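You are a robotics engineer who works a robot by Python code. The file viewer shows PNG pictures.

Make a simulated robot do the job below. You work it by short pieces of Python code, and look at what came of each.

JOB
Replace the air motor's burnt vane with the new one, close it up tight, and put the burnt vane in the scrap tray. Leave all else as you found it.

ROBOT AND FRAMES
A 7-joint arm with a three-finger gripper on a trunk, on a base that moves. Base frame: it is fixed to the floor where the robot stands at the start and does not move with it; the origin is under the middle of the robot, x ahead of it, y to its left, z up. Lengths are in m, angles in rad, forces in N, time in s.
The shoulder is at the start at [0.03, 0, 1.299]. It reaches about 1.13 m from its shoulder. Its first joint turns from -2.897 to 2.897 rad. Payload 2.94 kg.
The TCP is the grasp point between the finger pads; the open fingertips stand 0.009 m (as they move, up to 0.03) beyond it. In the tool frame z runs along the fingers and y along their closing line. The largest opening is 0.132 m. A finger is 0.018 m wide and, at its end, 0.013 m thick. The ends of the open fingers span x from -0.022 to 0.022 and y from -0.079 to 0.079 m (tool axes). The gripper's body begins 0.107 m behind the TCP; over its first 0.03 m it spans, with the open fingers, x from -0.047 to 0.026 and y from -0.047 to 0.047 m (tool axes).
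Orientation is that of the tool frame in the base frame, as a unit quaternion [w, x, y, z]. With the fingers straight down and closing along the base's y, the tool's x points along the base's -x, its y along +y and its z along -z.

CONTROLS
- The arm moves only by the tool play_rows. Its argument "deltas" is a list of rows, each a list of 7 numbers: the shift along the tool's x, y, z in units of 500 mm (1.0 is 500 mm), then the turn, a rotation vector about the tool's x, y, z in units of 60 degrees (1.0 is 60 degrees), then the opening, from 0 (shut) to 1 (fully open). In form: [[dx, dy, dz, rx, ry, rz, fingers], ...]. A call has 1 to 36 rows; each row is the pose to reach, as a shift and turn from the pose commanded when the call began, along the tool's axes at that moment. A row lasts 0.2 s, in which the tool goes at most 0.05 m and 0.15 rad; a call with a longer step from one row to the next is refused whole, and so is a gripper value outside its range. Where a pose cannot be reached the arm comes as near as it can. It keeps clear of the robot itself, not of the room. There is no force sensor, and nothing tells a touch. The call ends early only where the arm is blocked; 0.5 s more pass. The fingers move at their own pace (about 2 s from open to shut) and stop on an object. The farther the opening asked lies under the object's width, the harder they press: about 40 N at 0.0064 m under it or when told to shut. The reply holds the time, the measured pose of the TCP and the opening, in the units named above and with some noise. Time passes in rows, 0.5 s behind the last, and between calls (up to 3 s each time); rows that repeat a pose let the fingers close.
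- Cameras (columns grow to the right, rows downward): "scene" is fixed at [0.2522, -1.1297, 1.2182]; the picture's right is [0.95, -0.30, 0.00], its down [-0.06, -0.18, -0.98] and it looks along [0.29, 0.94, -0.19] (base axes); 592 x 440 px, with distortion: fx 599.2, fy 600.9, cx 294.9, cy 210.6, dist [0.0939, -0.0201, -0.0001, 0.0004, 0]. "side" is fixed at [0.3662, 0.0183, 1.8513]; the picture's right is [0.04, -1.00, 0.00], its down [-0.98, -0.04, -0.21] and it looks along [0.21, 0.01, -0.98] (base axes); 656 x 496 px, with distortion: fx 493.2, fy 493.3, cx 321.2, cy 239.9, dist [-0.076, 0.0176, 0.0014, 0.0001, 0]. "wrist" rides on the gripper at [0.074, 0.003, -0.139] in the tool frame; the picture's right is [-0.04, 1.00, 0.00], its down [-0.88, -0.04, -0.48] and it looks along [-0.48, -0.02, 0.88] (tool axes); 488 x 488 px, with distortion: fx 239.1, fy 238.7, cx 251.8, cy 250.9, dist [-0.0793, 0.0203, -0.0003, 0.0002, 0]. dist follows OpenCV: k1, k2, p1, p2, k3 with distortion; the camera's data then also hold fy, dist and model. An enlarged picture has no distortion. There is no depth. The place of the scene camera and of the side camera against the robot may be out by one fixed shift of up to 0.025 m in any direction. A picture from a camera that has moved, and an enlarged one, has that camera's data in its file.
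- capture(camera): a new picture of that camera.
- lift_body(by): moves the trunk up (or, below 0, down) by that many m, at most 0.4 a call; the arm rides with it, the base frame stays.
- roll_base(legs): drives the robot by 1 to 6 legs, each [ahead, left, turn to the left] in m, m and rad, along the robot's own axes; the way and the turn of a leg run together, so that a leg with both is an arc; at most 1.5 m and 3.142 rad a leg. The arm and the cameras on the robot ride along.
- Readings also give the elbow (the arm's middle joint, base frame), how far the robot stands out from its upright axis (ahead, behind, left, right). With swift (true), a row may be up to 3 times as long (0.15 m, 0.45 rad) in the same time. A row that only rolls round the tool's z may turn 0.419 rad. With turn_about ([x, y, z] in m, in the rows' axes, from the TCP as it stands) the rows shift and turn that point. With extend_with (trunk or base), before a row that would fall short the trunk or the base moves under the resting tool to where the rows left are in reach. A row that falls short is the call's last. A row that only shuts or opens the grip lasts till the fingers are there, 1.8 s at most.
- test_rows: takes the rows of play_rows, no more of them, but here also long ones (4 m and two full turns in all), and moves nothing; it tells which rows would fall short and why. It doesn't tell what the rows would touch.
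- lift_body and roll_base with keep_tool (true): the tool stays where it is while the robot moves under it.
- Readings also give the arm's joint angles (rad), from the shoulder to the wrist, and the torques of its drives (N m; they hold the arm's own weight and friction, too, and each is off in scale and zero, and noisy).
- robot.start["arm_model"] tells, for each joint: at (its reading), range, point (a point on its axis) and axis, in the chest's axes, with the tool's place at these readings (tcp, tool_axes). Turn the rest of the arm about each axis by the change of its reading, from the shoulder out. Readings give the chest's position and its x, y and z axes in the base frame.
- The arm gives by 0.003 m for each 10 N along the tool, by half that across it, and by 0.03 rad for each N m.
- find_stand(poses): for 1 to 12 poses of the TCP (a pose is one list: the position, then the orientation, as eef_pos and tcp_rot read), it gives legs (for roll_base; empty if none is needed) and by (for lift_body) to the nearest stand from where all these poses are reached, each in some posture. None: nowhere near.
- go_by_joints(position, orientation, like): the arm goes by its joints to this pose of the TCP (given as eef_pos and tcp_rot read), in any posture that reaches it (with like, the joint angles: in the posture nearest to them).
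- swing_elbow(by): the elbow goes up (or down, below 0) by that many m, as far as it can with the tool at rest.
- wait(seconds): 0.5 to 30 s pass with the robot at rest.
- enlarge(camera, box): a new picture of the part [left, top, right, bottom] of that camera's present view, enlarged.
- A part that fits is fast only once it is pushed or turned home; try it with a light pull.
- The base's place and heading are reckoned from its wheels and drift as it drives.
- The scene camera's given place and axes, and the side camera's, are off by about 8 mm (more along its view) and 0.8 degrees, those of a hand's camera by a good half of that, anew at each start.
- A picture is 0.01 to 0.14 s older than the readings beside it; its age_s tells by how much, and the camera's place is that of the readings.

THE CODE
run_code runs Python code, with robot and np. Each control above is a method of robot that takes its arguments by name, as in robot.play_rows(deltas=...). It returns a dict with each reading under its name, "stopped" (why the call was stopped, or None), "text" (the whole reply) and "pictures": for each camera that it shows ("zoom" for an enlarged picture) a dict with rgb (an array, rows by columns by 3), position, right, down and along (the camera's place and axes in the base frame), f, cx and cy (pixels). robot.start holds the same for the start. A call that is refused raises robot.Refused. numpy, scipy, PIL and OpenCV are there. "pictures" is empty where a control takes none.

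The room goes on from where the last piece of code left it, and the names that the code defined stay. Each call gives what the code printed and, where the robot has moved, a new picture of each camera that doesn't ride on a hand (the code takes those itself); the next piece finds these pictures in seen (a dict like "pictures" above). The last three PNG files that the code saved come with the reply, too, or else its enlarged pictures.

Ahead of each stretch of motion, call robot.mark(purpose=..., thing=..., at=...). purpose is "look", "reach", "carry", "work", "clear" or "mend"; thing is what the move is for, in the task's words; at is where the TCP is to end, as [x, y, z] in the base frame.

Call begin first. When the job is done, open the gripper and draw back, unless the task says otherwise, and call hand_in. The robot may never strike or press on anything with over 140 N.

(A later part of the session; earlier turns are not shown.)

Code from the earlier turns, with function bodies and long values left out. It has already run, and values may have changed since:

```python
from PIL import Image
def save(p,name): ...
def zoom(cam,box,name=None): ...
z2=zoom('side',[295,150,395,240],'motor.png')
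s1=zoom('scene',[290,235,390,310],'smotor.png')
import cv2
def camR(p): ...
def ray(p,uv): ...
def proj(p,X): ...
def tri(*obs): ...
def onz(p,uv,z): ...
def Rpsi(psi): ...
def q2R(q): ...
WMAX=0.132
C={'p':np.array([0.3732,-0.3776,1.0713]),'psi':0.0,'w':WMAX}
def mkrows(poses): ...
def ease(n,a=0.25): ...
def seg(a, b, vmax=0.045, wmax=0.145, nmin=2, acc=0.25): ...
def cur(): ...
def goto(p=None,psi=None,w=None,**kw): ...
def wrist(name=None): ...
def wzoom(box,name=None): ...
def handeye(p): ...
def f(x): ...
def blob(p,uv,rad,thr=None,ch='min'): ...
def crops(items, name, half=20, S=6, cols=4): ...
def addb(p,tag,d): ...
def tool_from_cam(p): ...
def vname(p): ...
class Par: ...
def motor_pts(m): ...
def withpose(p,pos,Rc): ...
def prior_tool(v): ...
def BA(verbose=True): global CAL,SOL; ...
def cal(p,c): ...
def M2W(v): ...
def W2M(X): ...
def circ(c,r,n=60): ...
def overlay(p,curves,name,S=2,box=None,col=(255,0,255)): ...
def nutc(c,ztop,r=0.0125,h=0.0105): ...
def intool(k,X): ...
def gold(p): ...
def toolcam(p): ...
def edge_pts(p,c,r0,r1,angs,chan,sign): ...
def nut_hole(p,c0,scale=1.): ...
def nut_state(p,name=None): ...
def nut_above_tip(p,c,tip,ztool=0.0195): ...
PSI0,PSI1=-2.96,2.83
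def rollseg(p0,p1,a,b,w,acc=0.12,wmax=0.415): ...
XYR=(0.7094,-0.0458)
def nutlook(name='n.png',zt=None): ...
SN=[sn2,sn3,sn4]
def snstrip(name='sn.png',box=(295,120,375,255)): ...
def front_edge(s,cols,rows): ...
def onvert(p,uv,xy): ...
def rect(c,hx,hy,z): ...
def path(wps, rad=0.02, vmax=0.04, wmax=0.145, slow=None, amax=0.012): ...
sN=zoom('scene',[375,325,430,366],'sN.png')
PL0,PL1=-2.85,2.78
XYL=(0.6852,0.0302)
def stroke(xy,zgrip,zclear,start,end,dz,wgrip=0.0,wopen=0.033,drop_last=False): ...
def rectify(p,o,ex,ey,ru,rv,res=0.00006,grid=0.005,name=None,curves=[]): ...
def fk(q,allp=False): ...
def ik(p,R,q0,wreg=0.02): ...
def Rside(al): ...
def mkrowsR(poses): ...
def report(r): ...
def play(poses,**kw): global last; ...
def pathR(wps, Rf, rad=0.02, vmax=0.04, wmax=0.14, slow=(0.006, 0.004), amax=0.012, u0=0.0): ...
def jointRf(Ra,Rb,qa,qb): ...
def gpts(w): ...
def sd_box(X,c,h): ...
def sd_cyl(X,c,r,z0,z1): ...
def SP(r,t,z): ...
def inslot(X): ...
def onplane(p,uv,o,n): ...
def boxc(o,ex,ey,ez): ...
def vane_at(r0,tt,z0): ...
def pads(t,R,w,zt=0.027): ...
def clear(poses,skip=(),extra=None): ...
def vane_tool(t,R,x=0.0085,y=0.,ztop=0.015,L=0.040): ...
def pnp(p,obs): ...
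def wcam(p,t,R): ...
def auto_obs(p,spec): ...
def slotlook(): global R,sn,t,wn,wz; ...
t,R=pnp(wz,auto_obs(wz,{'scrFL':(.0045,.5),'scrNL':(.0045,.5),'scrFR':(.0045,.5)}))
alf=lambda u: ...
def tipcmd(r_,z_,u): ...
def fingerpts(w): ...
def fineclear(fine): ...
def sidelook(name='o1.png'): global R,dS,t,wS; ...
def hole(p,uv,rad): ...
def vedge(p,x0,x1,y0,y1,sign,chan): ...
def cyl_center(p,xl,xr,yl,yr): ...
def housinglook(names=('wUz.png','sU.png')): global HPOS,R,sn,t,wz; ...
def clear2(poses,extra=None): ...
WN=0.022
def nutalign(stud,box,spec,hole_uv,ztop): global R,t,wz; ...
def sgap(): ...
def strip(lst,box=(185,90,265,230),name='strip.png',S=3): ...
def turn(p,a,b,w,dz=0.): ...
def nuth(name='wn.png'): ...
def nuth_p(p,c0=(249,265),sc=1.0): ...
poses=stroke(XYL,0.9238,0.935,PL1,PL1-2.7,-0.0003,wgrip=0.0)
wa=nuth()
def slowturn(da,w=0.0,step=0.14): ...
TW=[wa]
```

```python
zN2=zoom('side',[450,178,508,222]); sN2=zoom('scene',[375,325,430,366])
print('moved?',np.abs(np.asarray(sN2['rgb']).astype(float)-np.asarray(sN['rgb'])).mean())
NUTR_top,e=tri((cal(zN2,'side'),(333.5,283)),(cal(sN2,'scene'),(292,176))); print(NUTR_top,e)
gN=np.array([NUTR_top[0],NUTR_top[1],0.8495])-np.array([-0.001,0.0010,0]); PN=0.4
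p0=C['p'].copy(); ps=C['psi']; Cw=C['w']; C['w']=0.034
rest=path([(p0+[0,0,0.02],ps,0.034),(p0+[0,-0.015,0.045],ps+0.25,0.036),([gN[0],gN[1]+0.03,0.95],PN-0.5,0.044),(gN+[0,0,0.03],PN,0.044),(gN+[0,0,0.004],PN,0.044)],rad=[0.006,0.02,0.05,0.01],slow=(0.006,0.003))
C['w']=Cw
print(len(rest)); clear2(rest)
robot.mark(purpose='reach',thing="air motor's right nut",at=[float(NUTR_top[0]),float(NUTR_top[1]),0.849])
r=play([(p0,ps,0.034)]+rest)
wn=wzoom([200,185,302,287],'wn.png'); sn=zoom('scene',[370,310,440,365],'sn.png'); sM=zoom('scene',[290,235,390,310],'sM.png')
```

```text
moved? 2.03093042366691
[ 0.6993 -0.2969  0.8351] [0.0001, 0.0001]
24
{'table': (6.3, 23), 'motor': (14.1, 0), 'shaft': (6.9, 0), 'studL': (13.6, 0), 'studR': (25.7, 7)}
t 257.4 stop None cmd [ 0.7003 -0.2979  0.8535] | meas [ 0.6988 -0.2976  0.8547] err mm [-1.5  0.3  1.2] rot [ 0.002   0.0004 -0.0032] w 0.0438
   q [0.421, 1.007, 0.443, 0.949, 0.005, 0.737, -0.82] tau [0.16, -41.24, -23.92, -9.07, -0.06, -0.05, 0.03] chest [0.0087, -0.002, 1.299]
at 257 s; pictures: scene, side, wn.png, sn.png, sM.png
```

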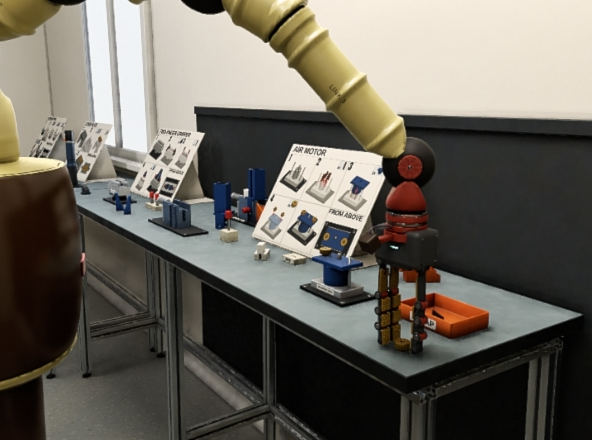

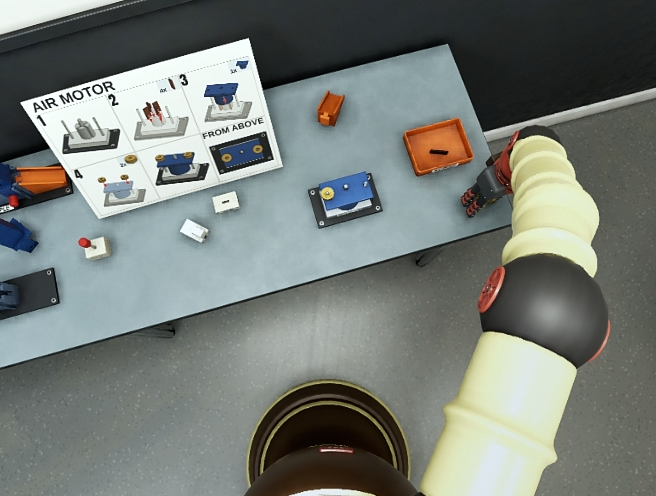

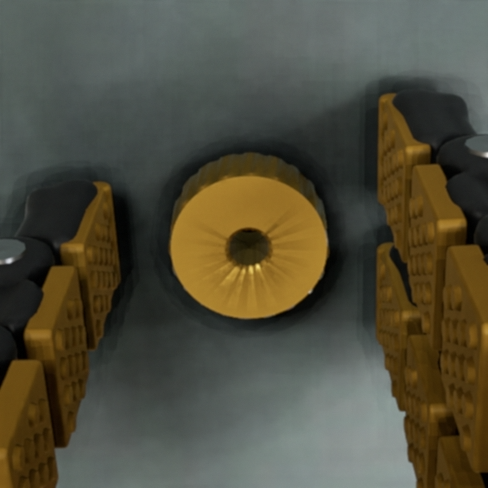

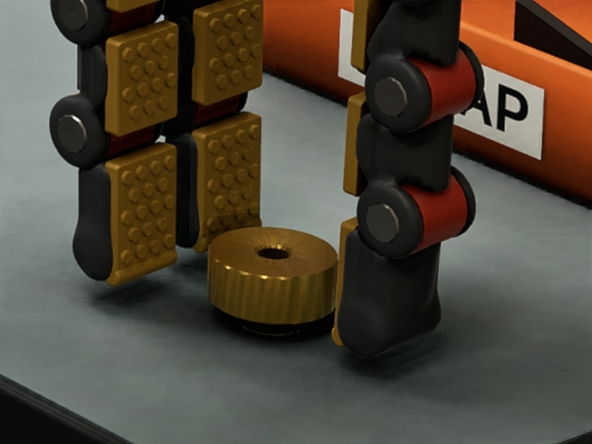

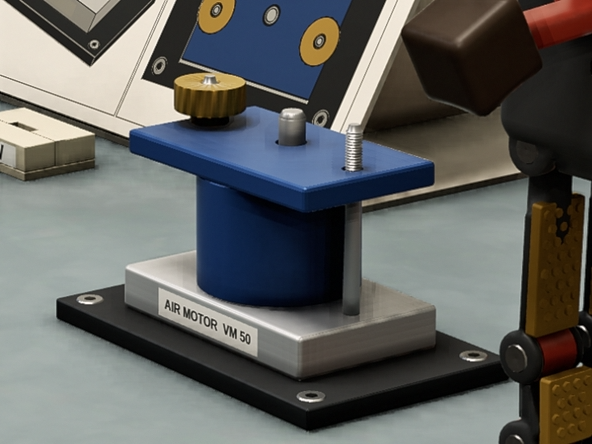

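```python
def cmp(a,b,box,S=4):
    return np.hstack([cv2.resize(np.asarray(s['rgb']).astype(np.uint8)[box[1]:box[3],box[0]:box[2]],None,fx=S,fy=S,interpolation=cv2.INTER_CUBIC) for s in(a,b)])
Image.fromarray(np.vstack([cmp(s1,sM,(120,60,270,170)),cmp(s1,sM,(295,130,445,225)),cmp(s1,sM,(190,265,340,320))])).save('o1.png')
def shift(a,b,box):
    A=np.asarray(a['rgb']).astype(np.float32).mean(2); B=np.asarray(b['rgb']).astype(np.float32).mean(2)
    T=A[box[1]:box[3],box[0]:box[2]]; Sr=B[box[1]-8:box[3]+8,box[0]-8:box[2]+8]
    m=cv2.matchTemplate(cv2.resize(Sr,None,fx=5,fy=5,interpolation=cv2.INTER_CUBIC),cv2.resize(T,None,fx=5,fy=5,interpolation=cv2.INTER_CUBIC),cv2.TM_CCOEFF_NORMED); _,v,_,l=cv2.minMaxLoc(m)
    return round(l[0]/5-8,1),round(l[1]/5-8,1),round(v,2)
BX={'base screw':(70,288,108,310),'nutL':(170,68,250,120),'lid NL':(122,120,150,158),'lid NR':(290,182,325,222),'lid FR':(420,158,445,196),'cyl bottom':(225,290,320,315)}
for k,b in BX.items(): print(k,shift(s1,sM,b))
print('px per mm',s1['f']/1.2/1000)
```

```text
base screw (0.0, 0.0, 1.0)
nutL (0.0, 0.2, 0.98)
lid NL (-0.2, 0.2, 0.98)
lid NR (-1.6, -4.2, 0.99)
lid FR (-0.8, -1.2, 0.7)
cyl bottom (-0.2, 0.0, 0.99)
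px per mm 2.963
at 257 s; pictures: o1.png
```

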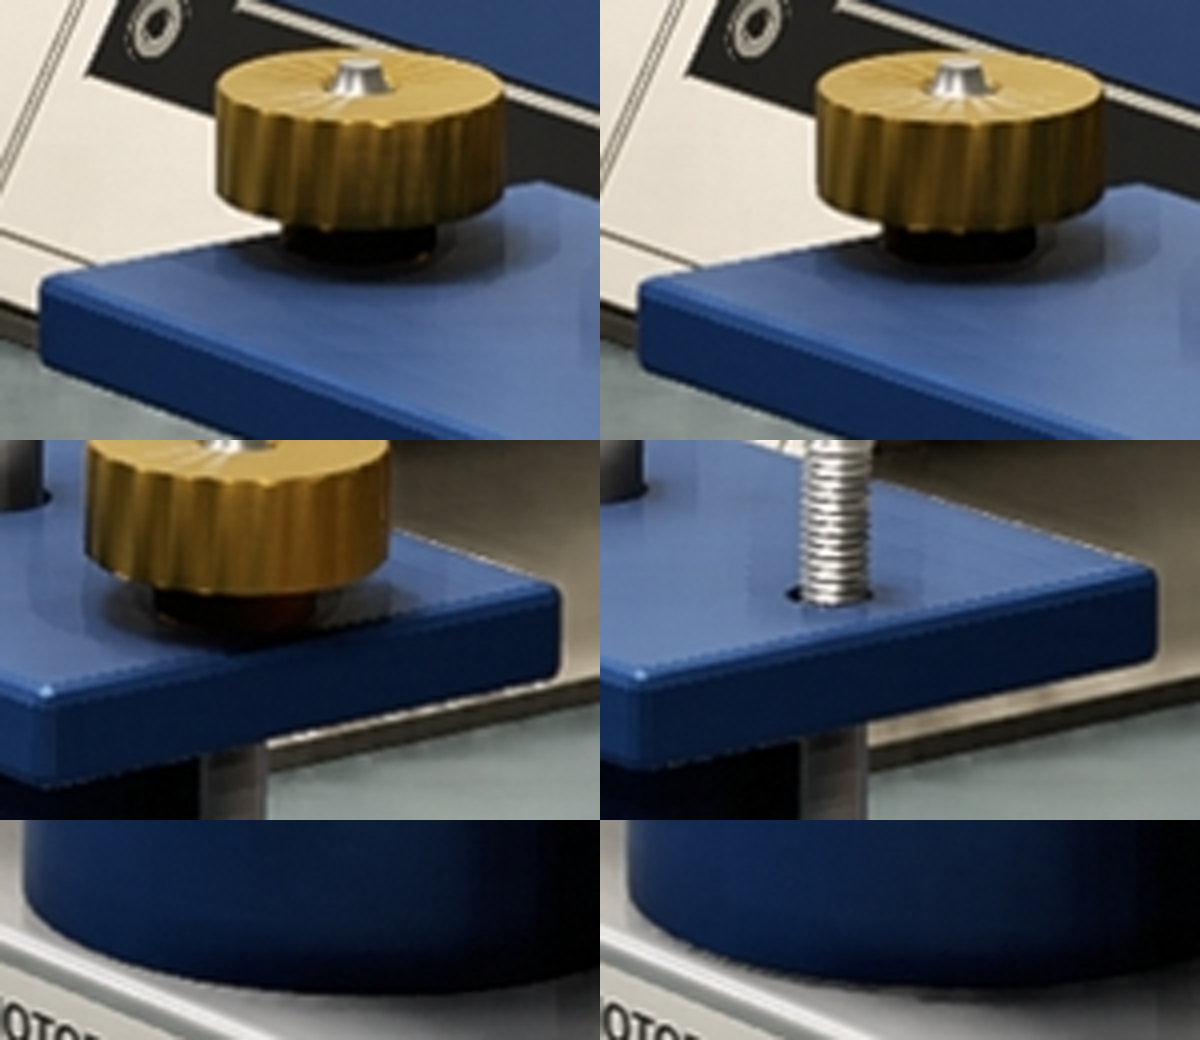

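```python
zt=prior_tool(wn)[0][2]-0.8353
Xn=onz(toolcam(wn),(249,246.5),zt); print('nut in tool',Xn*1e3)
assert abs(Xn[0])<0.0015 and abs(Xn[1])<0.002
p1=C['p']+[0,0,-(zt-0.0142)]; print(p1)
first=[(C['p']+(p1-C['p'])*k,PN,w) for k,w in((0.6,0.04),(1,0.036))]+[(p1,PN,WN)]
hovR=np.array([XYR[0],XYR[1],0.9419]); Cs=dict(C); C.update(p=p1,w=WN)
rest=path([(p1+[0,0,0.025],PN,WN),(p1+[0.002,0.04,0.11],1.15,WN),([hovR[0],hovR[1],0.962],PSI1,WN),(hovR,PSI1,WN)],rad=[0.01,0.045,0.012],vmax=0.03,amax=0.007,slow=(0.004,0.002))
C.update(Cs)
print(len(rest)); clear2(rest[1:],extra=np.array([[0,0,0.029]]))
robot.mark(purpose='carry',thing="air motor's right nut",at=[0.7086,-0.0442,0.928])
r=play(first+rest)
wn=wzoom([210,195,292,277],'wn.png'); sn=zoom('scene',[305,218,385,278],'sn.png'); wW=wrist('wW.png')
```

```text
nut in tool [ 0.504   0.5749 19.3418]
[ 0.7003 -0.2979  0.8484]
22
{'table': (21.1, 0), 'motor': (20.0, 20), 'shaft': (14.3, 20), 'studL': (52.5, 20), 'studR': (3.4, 20)}
t 264.1 stop None cmd [ 0.7094 -0.0458  0.9419] | meas [ 0.7091 -0.0454  0.9427] err mm [-0.3  0.4  0.8] rot [ 0.0059 -0.0009  0.0004] w 0.0244
   q [0.07, 0.721, 0.518, 1.19, 0.01, 0.707, -2.906] tau [-0.42, -37.2, -23.15, -9.92, -0.06, 0.01, 0.03] chest [0.0087, 0.001, 1.2992]
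at 264 s; pictures: scene, side, wn.png, sn.png, wW.png
```

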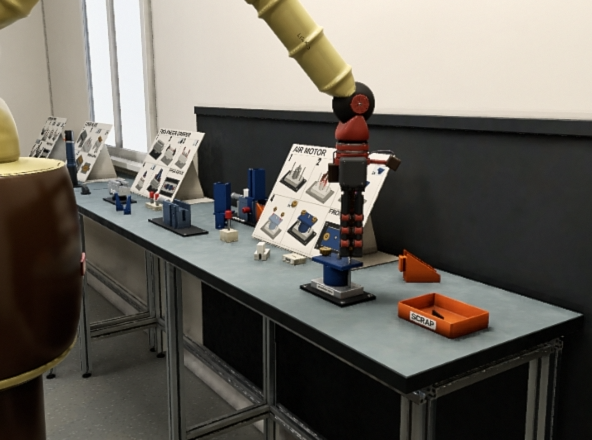

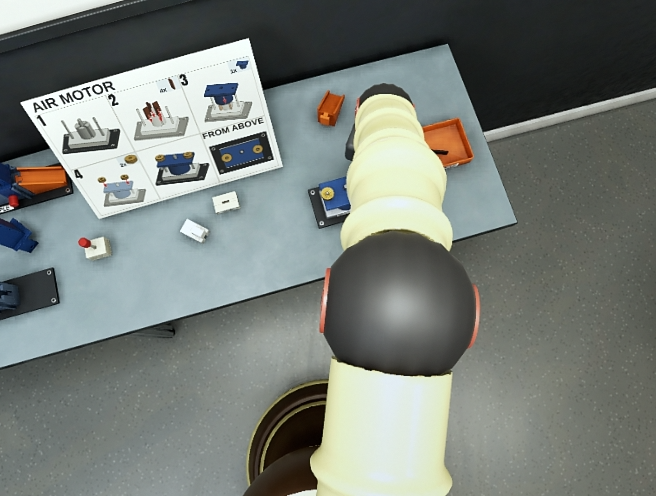

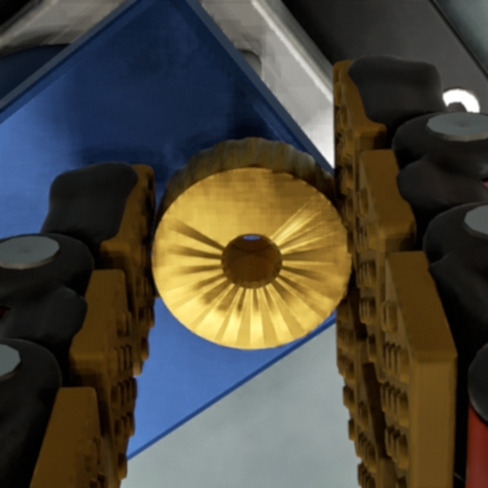

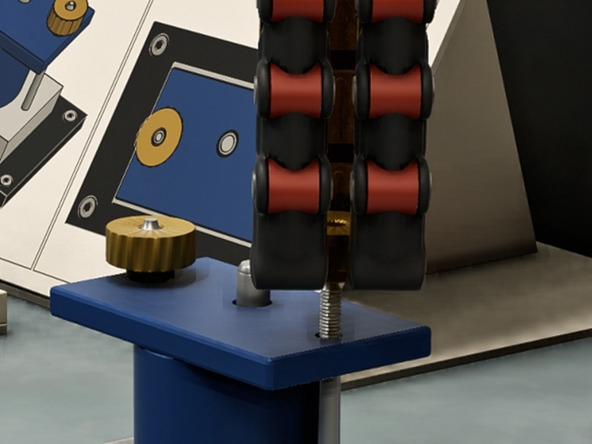

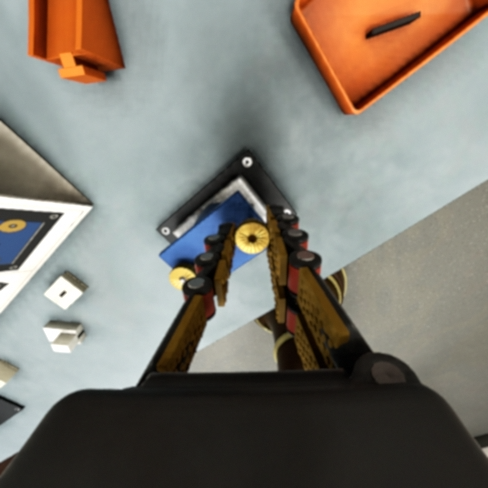

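```python
e=nutalign('studR',[140,130,310,300],{'scrFL':(.0045,.5),'scrFR':(.0045,.5)},(251.7,260.7),0.0142)
cs=cal(sn,'scene'); N=onz(toolcam(wn),(251.7,260.7),0.0142); top=t+R@N
X,ee=tri((wcam(wn,t,R),(251.7,260.7)),(cs,(338,222.5))); print('nut top by both',(X-CAL['M']['studR'])*1e3,ee)
overlay(cs,[circ(top,0.0037),circ(top-[0,0,.015],0.007),[CAL['M']['studR']]],'o1.png',S=6,box=[290,190,390,345]);
```

```text
pnp [ 0.22 -0.08  0.25] [ 0.0001 -0.      0.0005] res [ 0.1  0.3 -0.1 -0.3]
nut in tool [ 0.9249  0.8187 14.2   ] boss-stud mm [ 0.929  -1.8862  2.6588] true-cmd [-0.4981  0.5953  0.6005] tilt [0.0055 0.     0.0005]
nut top by both [ 0.7033 -1.9071 16.758 ] [0.0002, 0.0002]
at 264 s; pictures: wz.png, o1.png
```

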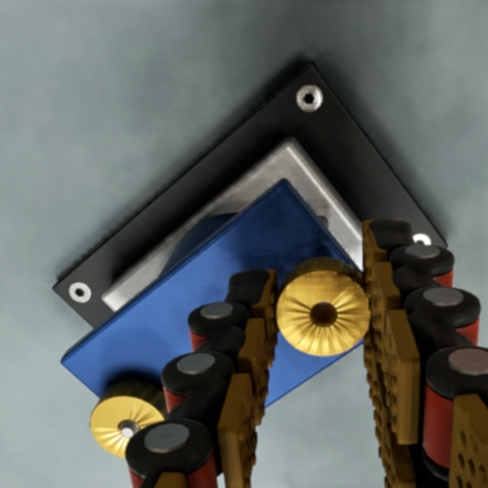

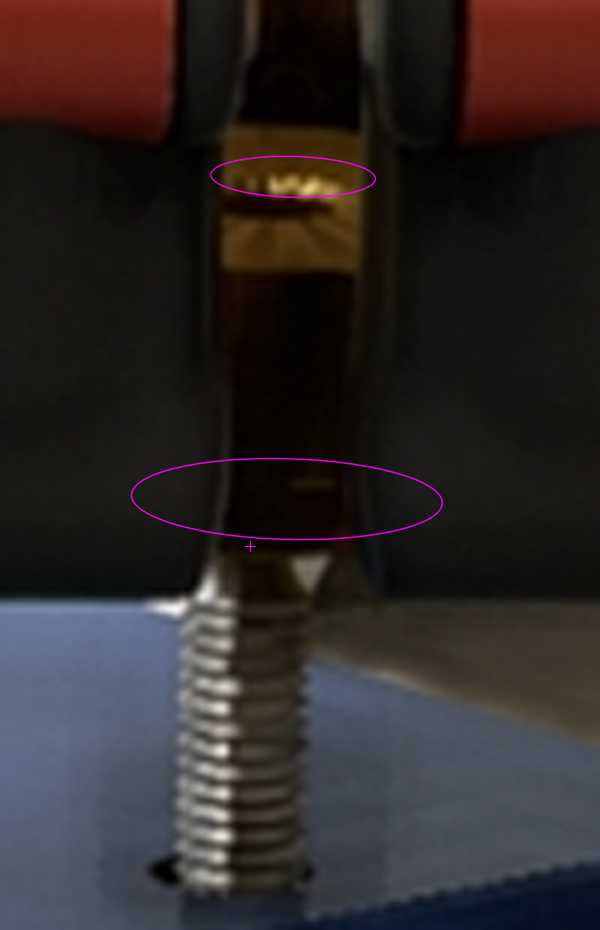

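```python
p1=C['p']+[-0.0004,0.0015,-0.0005]
r=play([(p1,PSI1,WN),(p1,PSI1,WN)])
wn=wzoom([210,195,292,277],'wn.png'); sn=zoom('scene',[305,218,385,278])
e=nutalign('studR',[140,130,310,300],{'scrFL':(.0045,.5),'scrFR':(.0045,.5)},(251.7,260.7),0.0149)
cs=cal(sn,'scene'); N=onz(toolcam(wn),(251.7,260.7),0.0149); top=t+R@N
overlay(cs,[circ(top,0.0037),circ(top-[0,0,.015],0.007),[CAL['M']['studR']]],'o1.png',S=6,box=[290,190,390,345]);
```

```text
t 264.6 stop None cmd [ 0.709  -0.0443  0.9414] | meas [ 0.7084 -0.0436  0.9423] err mm [-0.6  0.7  0.9] rot [ 0.0059 -0.0009  0.0004] w 0.0244
   q [0.068, 0.721, 0.52, 1.192, 0.009, 0.705, -2.904] tau [0.07, -37.3, -24.13, -9.99, -0.13, -0.15, 0.11] chest [0.0088, 0.001, 1.2992]
pnp [-0.16  0.8  -0.08] [ 0.0001  0.     -0.    ] res [-0.  -0.1 -0.1  0.1]
nut in tool [ 0.5959  0.8053 14.9   ] boss-stud mm [0.0228 0.1363 0.9592] true-cmd [-0.6793  1.0023  0.1004] tilt [ 0.0054  0.0005 -0.0006]
at 265 s; pictures: scene, side, wn.png, wz.png, o1.png
```

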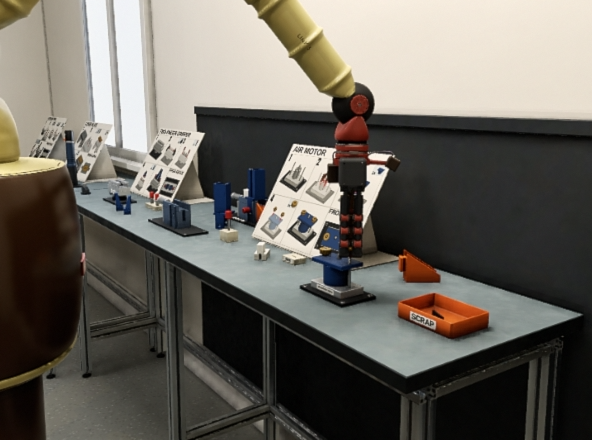

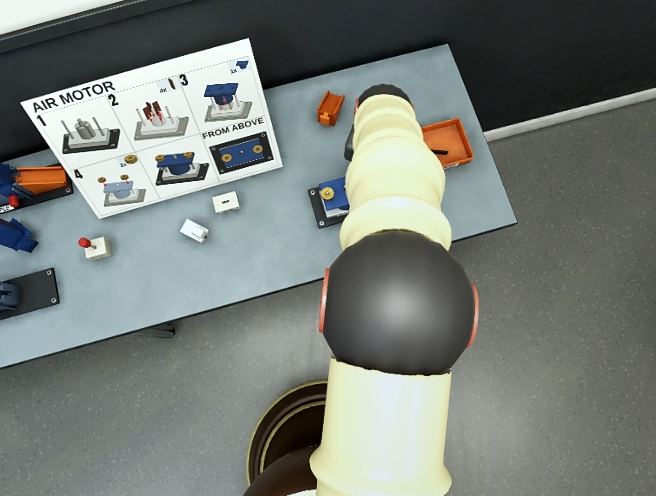

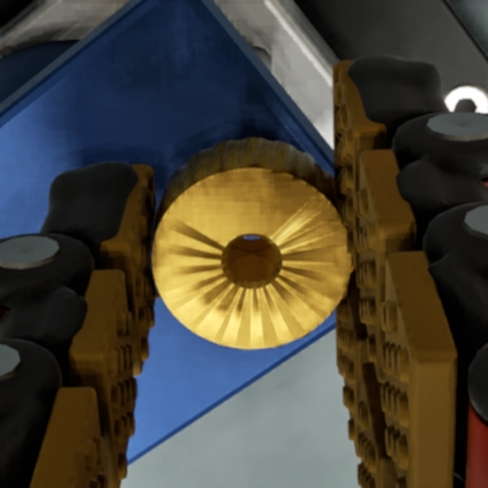

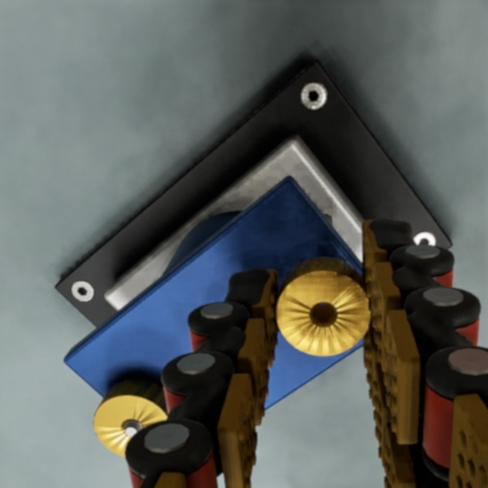

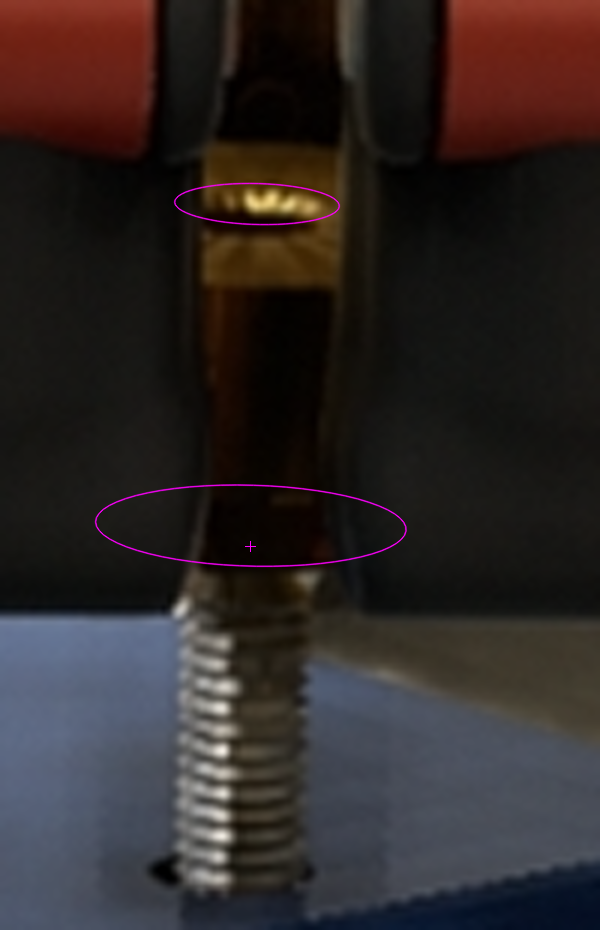

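```python
robot.mark(purpose='work',thing="air motor's right nut",at=[0.7086,-0.0442,0.923])
p0=C['p'].copy()
r=play([(p0+[0,-0.0002*min(1,z/0.005),-z],PSI1,WN) for z in(0.0015,0.0035,0.006,0.009,0.0115,0.0135,0.0148)])
wn=nuth(); gR=zoom('scene',[305,232,385,292]); strip([SN[2],SN[3],SN[4],gR],box=(295,100,375,255))
```

```text
t 266.4 stop None cmd [ 0.709  -0.0445  0.9266] | meas [ 0.7091 -0.0432  0.9299] err mm [0.1 1.3 3.3] rot [ 0.004  -0.0006  0.0004] w 0.0244
   q [0.068, 0.756, 0.496, 1.199, 0.009, 0.686, -2.902] tau [0.39, -35.63, -21.41, -8.93, -0.13, -0.42, 0.03] chest [0.0066, 0.0006, 1.2992]
tip [250.9 251.3] tip in tool [ 0.09  0.68 18.82] nut top above tip mm 3.36
at 266 s; pictures: scene, side, wn.png, strip.png
```

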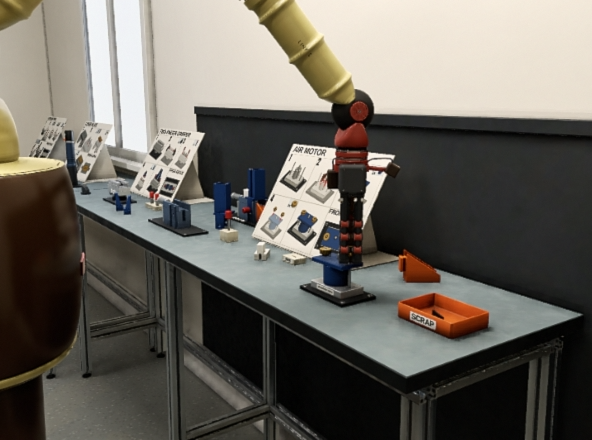

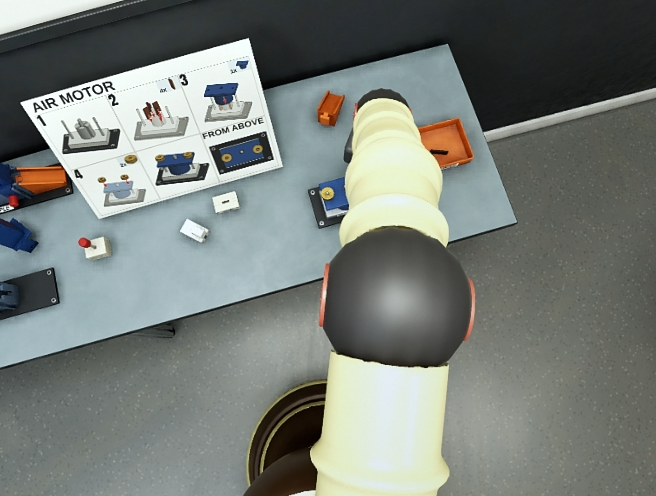

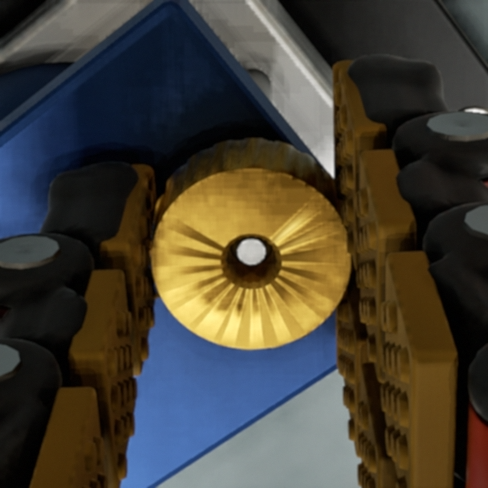

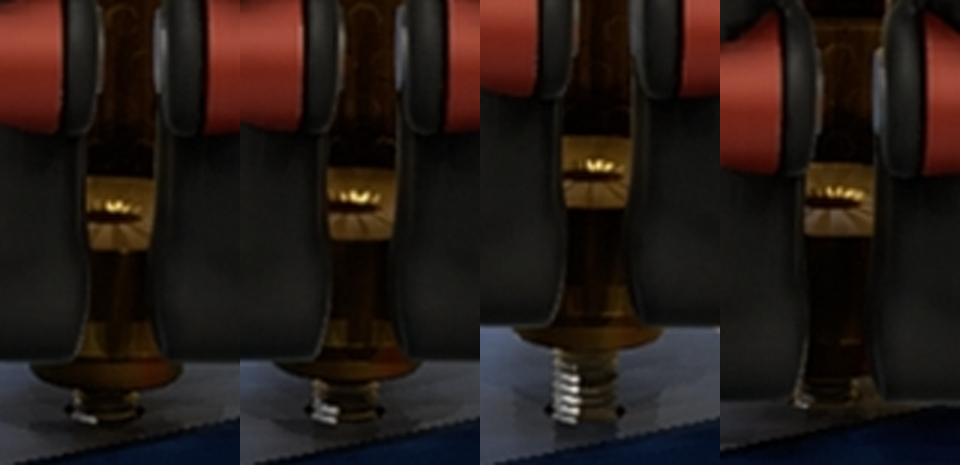

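```python
XYR=(0.7092,-0.0452)
r=play(turn([*XYR,C['p'][2]],PSI1,PSI0,WN,-0.0004)); wn=nuth(); h=nuth_p(wn)
assert h<2.9
for k in range(2,5):
    r=play(stroke(XYR,0.9255,0.935,PSI1,PSI0,-0.001,wgrip=WN))
    wn=nuth()
    if r['stopped'] or abs(r['joint torques'][6])>0.25: break
sM2=zoom('scene',[290,235,390,310],'sM.png')
for k,b in BX.items(): print(k,shift(s1,sM2,b))
```

```text
t 269.9 stop None cmd [ 0.7092 -0.0452  0.9262] | meas [ 0.709  -0.0432  0.9293] err mm [-0.2  2.   3.1] rot [-0.002  -0.0002 -0.0014] w 0.0244
   q [0.065, 0.75, 0.504, 1.197, -0.003, 0.682, 2.899] tau [0.99, -36.62, -22.11, -8.61, -0.35, 0.02, -0.07] chest [0.0069, 0.0013, 1.2993]
tip [251.3 256.3] tip in tool [-0.16  0.73 17.85] nut top above tip mm 2.46
t 278.9 stop None cmd [ 0.7092 -0.0452  0.9245] | meas [ 0.7065 -0.0433  0.9256] err mm [-2.7  1.9  1.1] rot [ 0.0014  0.0062 -0.0034] w 0.0244
   q [0.066, 0.752, 0.515, 1.183, 0.002, 0.689, 2.897] tau [-0.77, -37.68, -24.47, -10.46, 0.16, -0.67, 0.05] chest [0.0067, 0.0011, 1.2993]
tip [250.2 259.5] tip in tool [ 0.77  0.62 14.9 ] nut top above tip mm 1.44
t 287.7 stop None cmd [ 0.7092 -0.0452  0.9245] | meas [ 0.7094 -0.0435  0.9251] err mm [0.2 1.7 0.6] rot [-0.0022  0.0018 -0.0014] w 0.0239
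   q [0.066, 0.749, 0.524, 1.178, -0.003, 0.689, 2.897] tau [-0.21, -36.83, -22.13, -10.08, -0.14, 0.21, -0.1] chest [0.0074, 0.0011, 1.2993]
tip [245.3 266. ] tip in tool [ 0.16 -0.02 14.33] nut top above tip mm 0.46
t 296.3 stop None cmd [ 0.7092 -0.0452  0.9245] | meas [ 0.7089 -0.043   0.9265] err mm [-0.3  2.2  2. ] rot [-0.0002  0.002  -0.0014] w 0.0244
   q [0.066, 0.752, 0.511, 1.189, 0.002, 0.686, 2.896] tau [0.15, -37.57, -22.73, -8.61, 0.08, -0.18, 0.06] chest [0.0073, 0.0012, 1.2993]
tip [251.2 265.4] tip in tool [-0.19  0.71 15.19] nut top above tip mm -0.3
base screw (0.0, 0.0, 1.0)
nutL (0.0, 0.2, 0.98)
lid NL (0.0, 0.2, 0.99)
lid NR (-6.8, -3.4, 0.88)
lid FR (-1.2, -0.8, 0.43)
cyl bottom (-2.0, -0.6, 0.98)
at 296 s; pictures: scene, side, wn.png, sM.png
```

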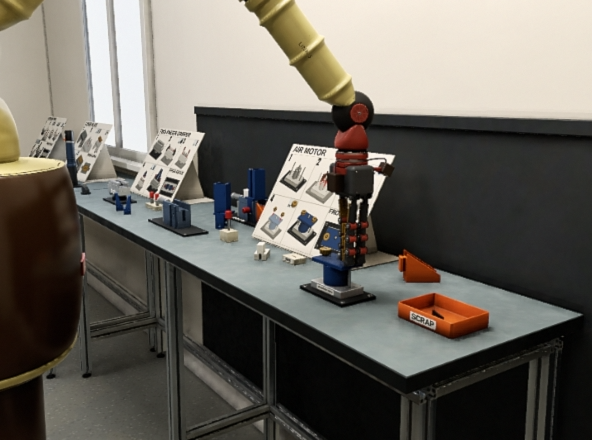

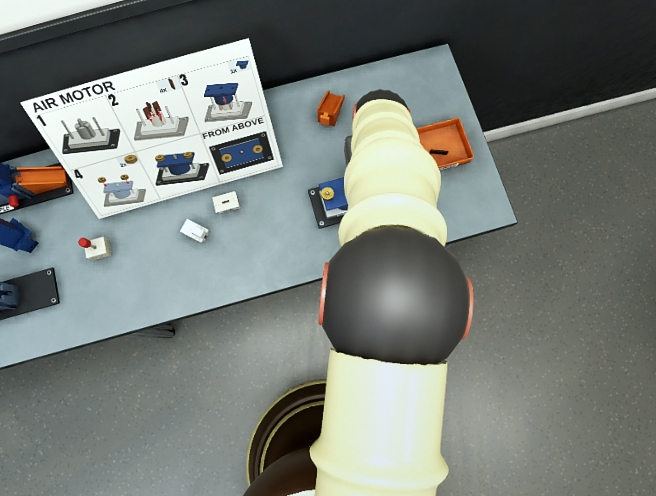

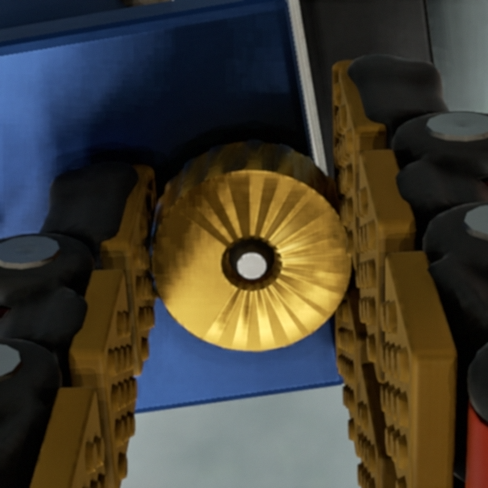

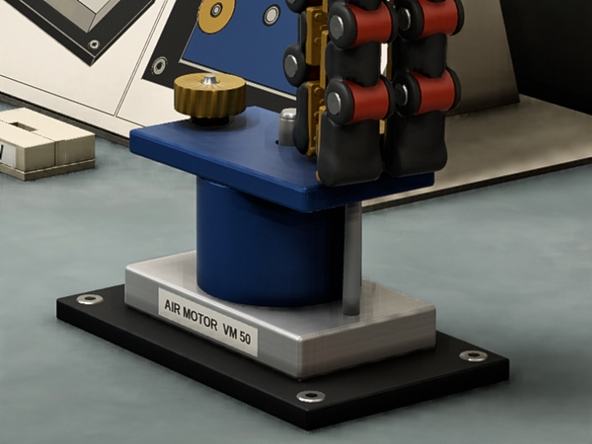

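```python
BX2={'nutL':(170,68,250,120),'lid NL':(122,120,150,158),'lid NR low':(296,203,318,222),'lid front':(200,150,270,200)}
def lidcheck():
    s=zoom('scene',[290,235,390,310],'sM.png'); print({k:shift(s1,s,b) for k,b in BX2.items()}); return s
print({k:shift(s1,sM,b) for k,b in BX2.items()})
r=play(stroke(XYR,0.9248,0.935,PSI1,PSI1-3.0,-0.0003,wgrip=0.0)); TW=[nuth()]; lidcheck();
```

```text
{'nutL': (0.0, 0.2, 0.98), 'lid NL': (-0.2, 0.2, 0.98), 'lid NR low': (-1.8, -4.2, 0.98), 'lid front': (1.4, -1.2, 0.99)}
t 304.0 stop None cmd [ 0.7092 -0.0452  0.9245] | meas [ 0.7091 -0.0448  0.9253] err mm [-0.1  0.4  0.8] rot [-0.0022 -0.0018  0.0017] w 0.0241
   q [0.066, 0.749, 0.52, 1.187, -0.002, 0.677, 0.105] tau [-1.77, -38.43, -25.28, -9.77, 0.24, 0.37, 0.15] chest [0.0073, -0.0005, 1.2995]
tip [250.7 269.1] tip in tool [-0.18  0.65 14.1 ] nut top above tip mm -0.77
{'nutL': (0.0, 0.2, 0.98), 'lid NL': (0.4, 0.2, 1.0), 'lid NR low': (-0.8, -2.6, 0.98), 'lid front': (-0.4, -1.2, 0.99)}
at 304 s; pictures: scene, side, wn.png, sM.png
```

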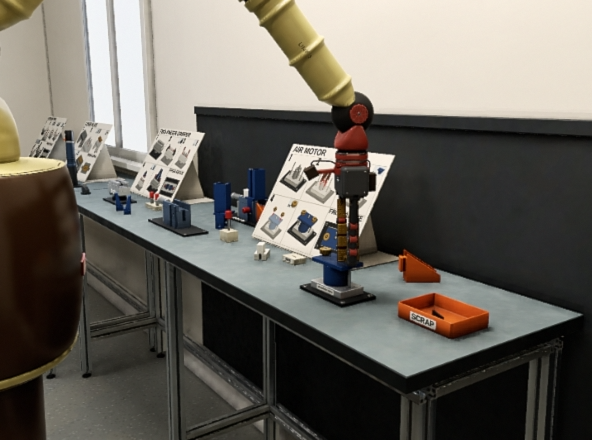

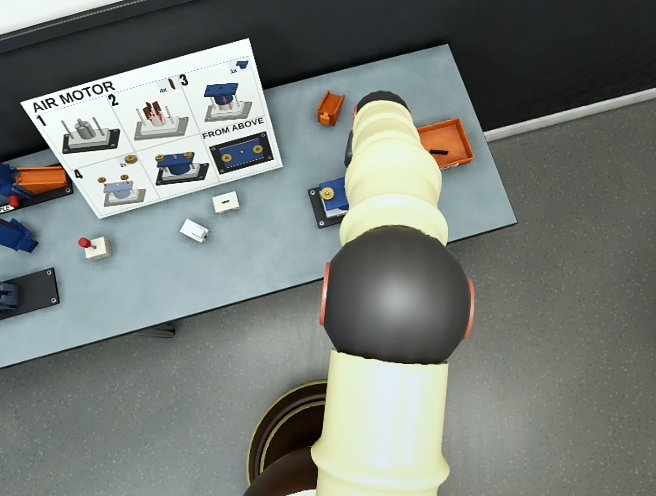

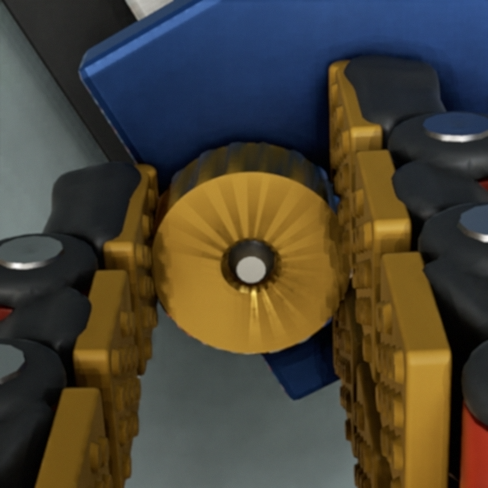

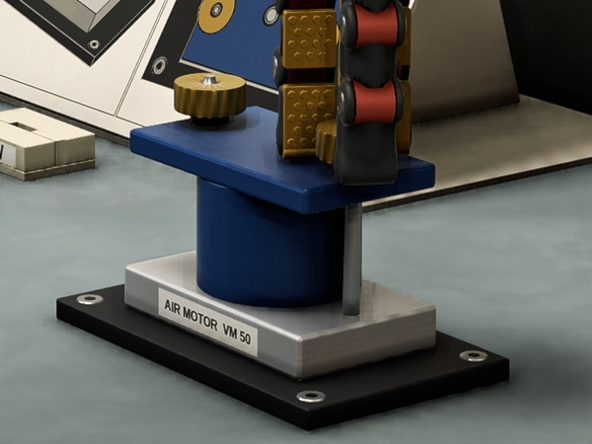

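```python
r=play(turn(C['p'],C['psi'],PSI0,0.0,-0.0003)); TW.append(nuth()); lidcheck();
```

```text
t 306.3 stop None cmd [ 0.7092 -0.0452  0.9242] | meas [ 0.7078 -0.043   0.9245] err mm [-1.4  2.2  0.3] rot [0.0016 0.0042 0.0026] w 0.0241
   q [0.066, 0.749, 0.522, 1.183, 0.002, 0.682, 2.892] tau [0.53, -42.11, -25.47, -9.98, -0.27, 0.14, 0.02] chest [0.0101, 0.0014, 1.2993]
tip [250.8 270.7] tip in tool [-0.07  0.67 13.4 ] nut top above tip mm -1.24
{'nutL': (0.0, 0.2, 0.98), 'lid NL': (0.8, 0.2, 1.0), 'lid NR low': (-0.6, -1.0, 0.98), 'lid front': (1.4, -0.2, 0.99)}
at 306 s; pictures: scene, side, wn.png, sM.png
```

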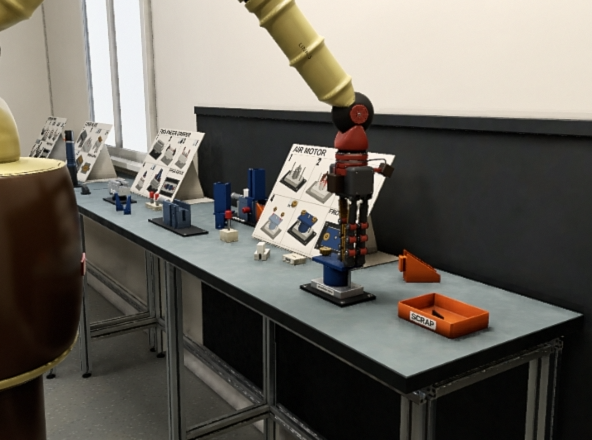

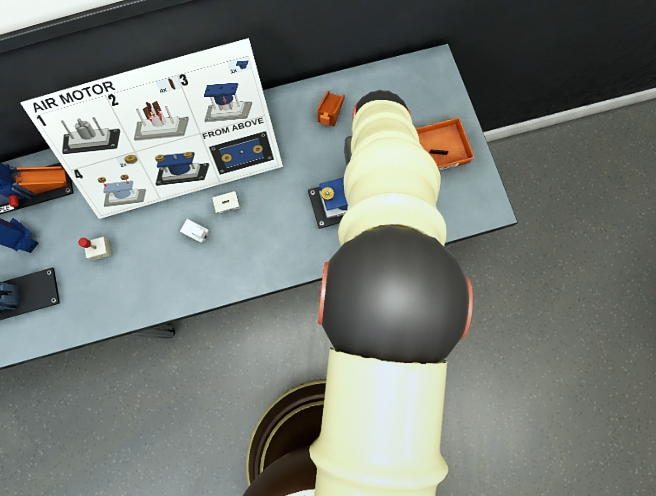

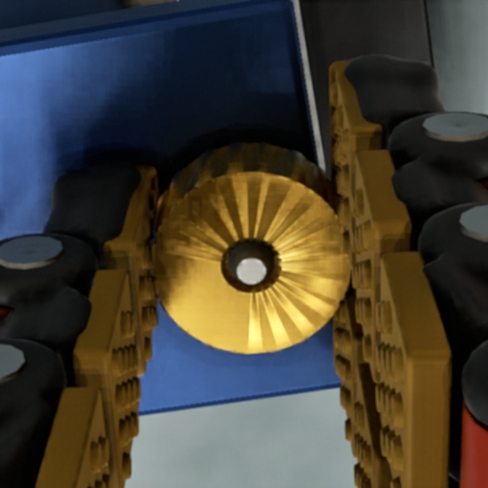

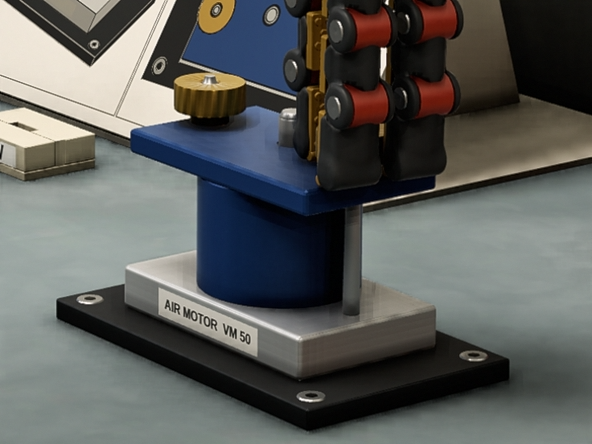

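```python
poses=stroke(XYR,0.9242,0.935,PSI1,PSI1-3.0,-0.0004,wgrip=0.0)
poses+=[(poses[-1][0],PSI1-3.0-0.15*(i+1),0.0) for i in range(4)]
print(len(poses)); r=play(poses); TW=[nuth()]; lidcheck()
for i in range(3):
    r=slowturn(-0.4,step=0.1); TW.append(nuth()); lidcheck()
    if r['stopped'] or abs(r['joint torques'][6])>0.28: break
Image.fromarray(np.hstack([cv2.resize(np.asarray(s['rgb']).astype(np.uint8)[110:380,120:380],None,fx=1.5,fy=1.5,interpolation=cv2.INTER_CUBIC) for s in TW])).save('strip.png')
```

```text
32
t 315.2 stop None cmd [ 0.7092 -0.0452  0.9238] | meas [ 0.7074 -0.0436  0.9265] err mm [-1.8  1.6  2.7] rot [0.0034 0.003  0.0138] w 0.0249
   q [0.066, 0.754, 0.506, 1.196, 0.007, 0.684, 0.684] tau [1.23, -36.14, -23.46, -9.42, 0.27, -0.09, 0.53] chest [0.0084, 0.0016, 1.2995]
tip [246.1 274.8] tip in tool [-1.87 -0.   15.99] nut top above tip mm -1.47
{'nutL': (0.0, 0.0, 0.98), 'lid NL': (1.4, 0.4, 0.99), 'lid NR low': (0.2, 0.0, 0.99), 'lid front': (2.2, 0.6, 0.99)}
t 316.5 stop None cmd [ 0.7092 -0.0452  0.9238] | meas [ 0.7085 -0.0442  0.9268] err mm [-0.7  1.   3. ] rot [0.0028 0.0006 0.0079] w 0.0243
   q [0.066, 0.756, 0.506, 1.192, 0.003, 0.686, 1.093] tau [-1.18, -35.75, -22.46, -9.22, 0.55, -0.26, 0.23] chest [0.0069, -0.0008, 1.3001]
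tip [251.1 267.5] tip in tool [-0.65  0.68 15.52] nut top above tip mm -1.65
{'nutL': (0.0, 0.0, 0.98), 'lid NL': (1.4, 0.4, 0.99), 'lid NR low': (0.0, 0.0, 0.99), 'lid front': (0.6, 0.0, 0.99)}
t 317.6 stop None cmd [ 0.7092 -0.0452  0.9238] | meas [ 0.709  -0.0439  0.9265] err mm [-0.2  1.3  2.7] rot [ 0.0028  0.0028 -0.0008] w 0.0246
   q [0.066, 0.756, 0.506, 1.192, 0.003, 0.682, 1.499] tau [1.18, -36.99, -21.21, -8.53, -0.2, -0.2, -0.02] chest [0.0073, -0.0003, 1.3001]
tip [247.5 268.7] tip in tool [-0.68  0.22 15.3 ] nut top above tip mm -1.7
{'nutL': (0.0, 0.0, 0.98), 'lid NL': (1.4, 0.4, 0.99), 'lid NR low': (0.0, 0.0, 0.99), 'lid front': (0.4, 0.0, 0.99)}
t 318.9 stop None cmd [ 0.7092 -0.0452  0.9238] | meas [ 0.7076 -0.0429  0.9256] err mm [-1.6  2.3  1.8] rot [-0.0006 -0.0028  0.005 ] w 0.0241
   q [0.065, 0.75, 0.51, 1.197, 0.0, 0.674, 1.899] tau [1.47, -38.47, -24.1, -9.14, 0.05, 0.35, 0.44] chest [0.0085, 0.0013, 1.2996]
tip [251.5 272.1] tip in tool [-0.76  0.73 14.43] nut top above tip mm -1.68
{'nutL': (0.0, 0.0, 0.98), 'lid NL': (1.4, 0.4, 0.99), 'lid NR low': (0.0, 0.0, 0.99), 'lid front': (0.0, -0.2, 0.99)}
at 319 s; pictures: scene, side, wn.png, sM.png, strip.png
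```

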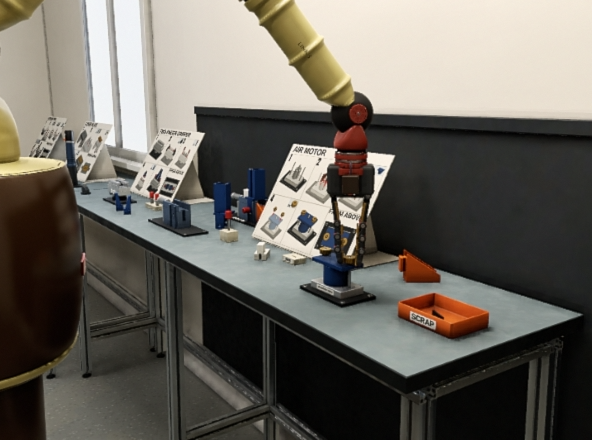

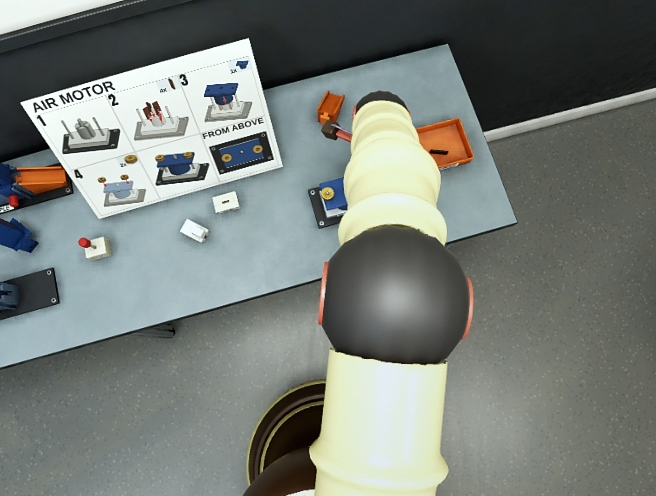

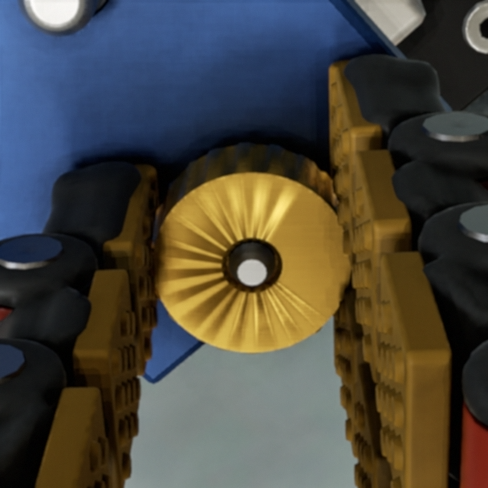

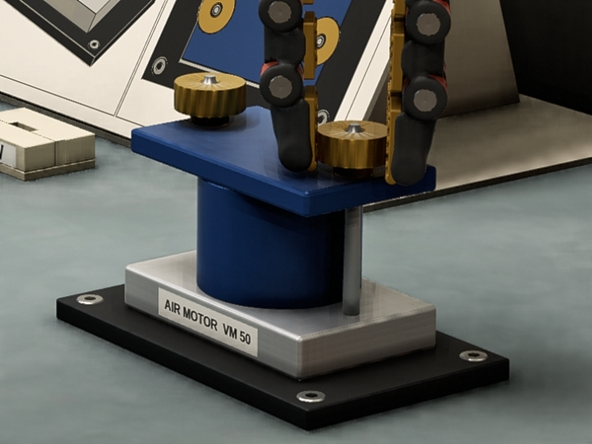

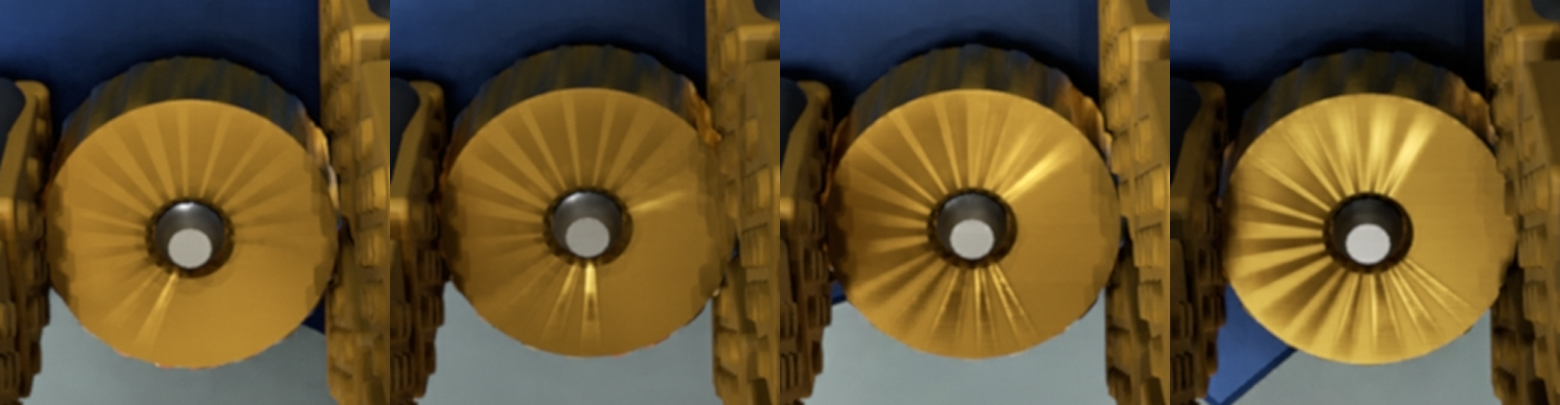

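```python
wLast=wzoom([150,40,350,300],'wLast.png')
p0=C['p'].copy(); ps=C['psi']; Cw=C['w']; C['w']=0.036
endp=np.array([0.63,-0.19,1.04])
rest=path([(p0+[0,0,0.03],ps,0.036),(p0+[-0.008,-0.012,0.07],ps,0.06),(endp,ps,WMAX)],rad=[0.008,0.03],slow=(0.006,0.006))
C['w']=Cw
clear2(rest)
robot.mark(purpose='clear',thing="air motor's right nut",at=[float(x) for x in endp])
r=play([(p0,ps,0.036)]+rest)
sEnd=zoom('scene',[290,235,390,310]); dEnd=zoom('side',[295,150,395,240])
Image.fromarray(np.vstack([cmp(s1,sEnd,(100,50,470,400),S=2),cmp(z2,dEnd,(150,100,520,350),S=2)])).save('o1.png')
BX3=dict(BX); BX3['nutR']=(312,115,396,172)
print({k:shift(s1,sEnd,b) for k,b in BX3.items()})
```

```text
{'motor': (14.8, 0), 'shaft': (20.3, 0), 'studL': (51.9, 0), 'studR': (14.7, 0)}
t 322.7 stop None cmd [ 0.63 -0.19  1.04] | meas [ 0.6283 -0.1873  1.0411] err mm [-1.7  2.7  1.1] rot [-0.0011  0.0017 -0.0039] w 0.132
   q [0.305, 0.466, 0.522, 1.408, -0.003, 0.74, 1.672] tau [-0.86, -32.03, -22.94, -10.35, 0.12, -0.12, 0.03] chest [0.0071, -0.0008, 1.2987]
{'base screw': (0.0, 0.0, 1.0), 'nutL': (0.0, 0.2, 0.99), 'lid NL': (1.4, 0.4, 0.99), 'lid NR': (0.2, 0.0, 1.0), 'lid FR': (0.8, 0.0, 0.95), 'cyl bottom': (0.0, 0.0, 1.0), 'nutR': (0.0, 0.0, 0.99)}
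at 323 s; pictures: scene, side, wLast.png, o1.png
```

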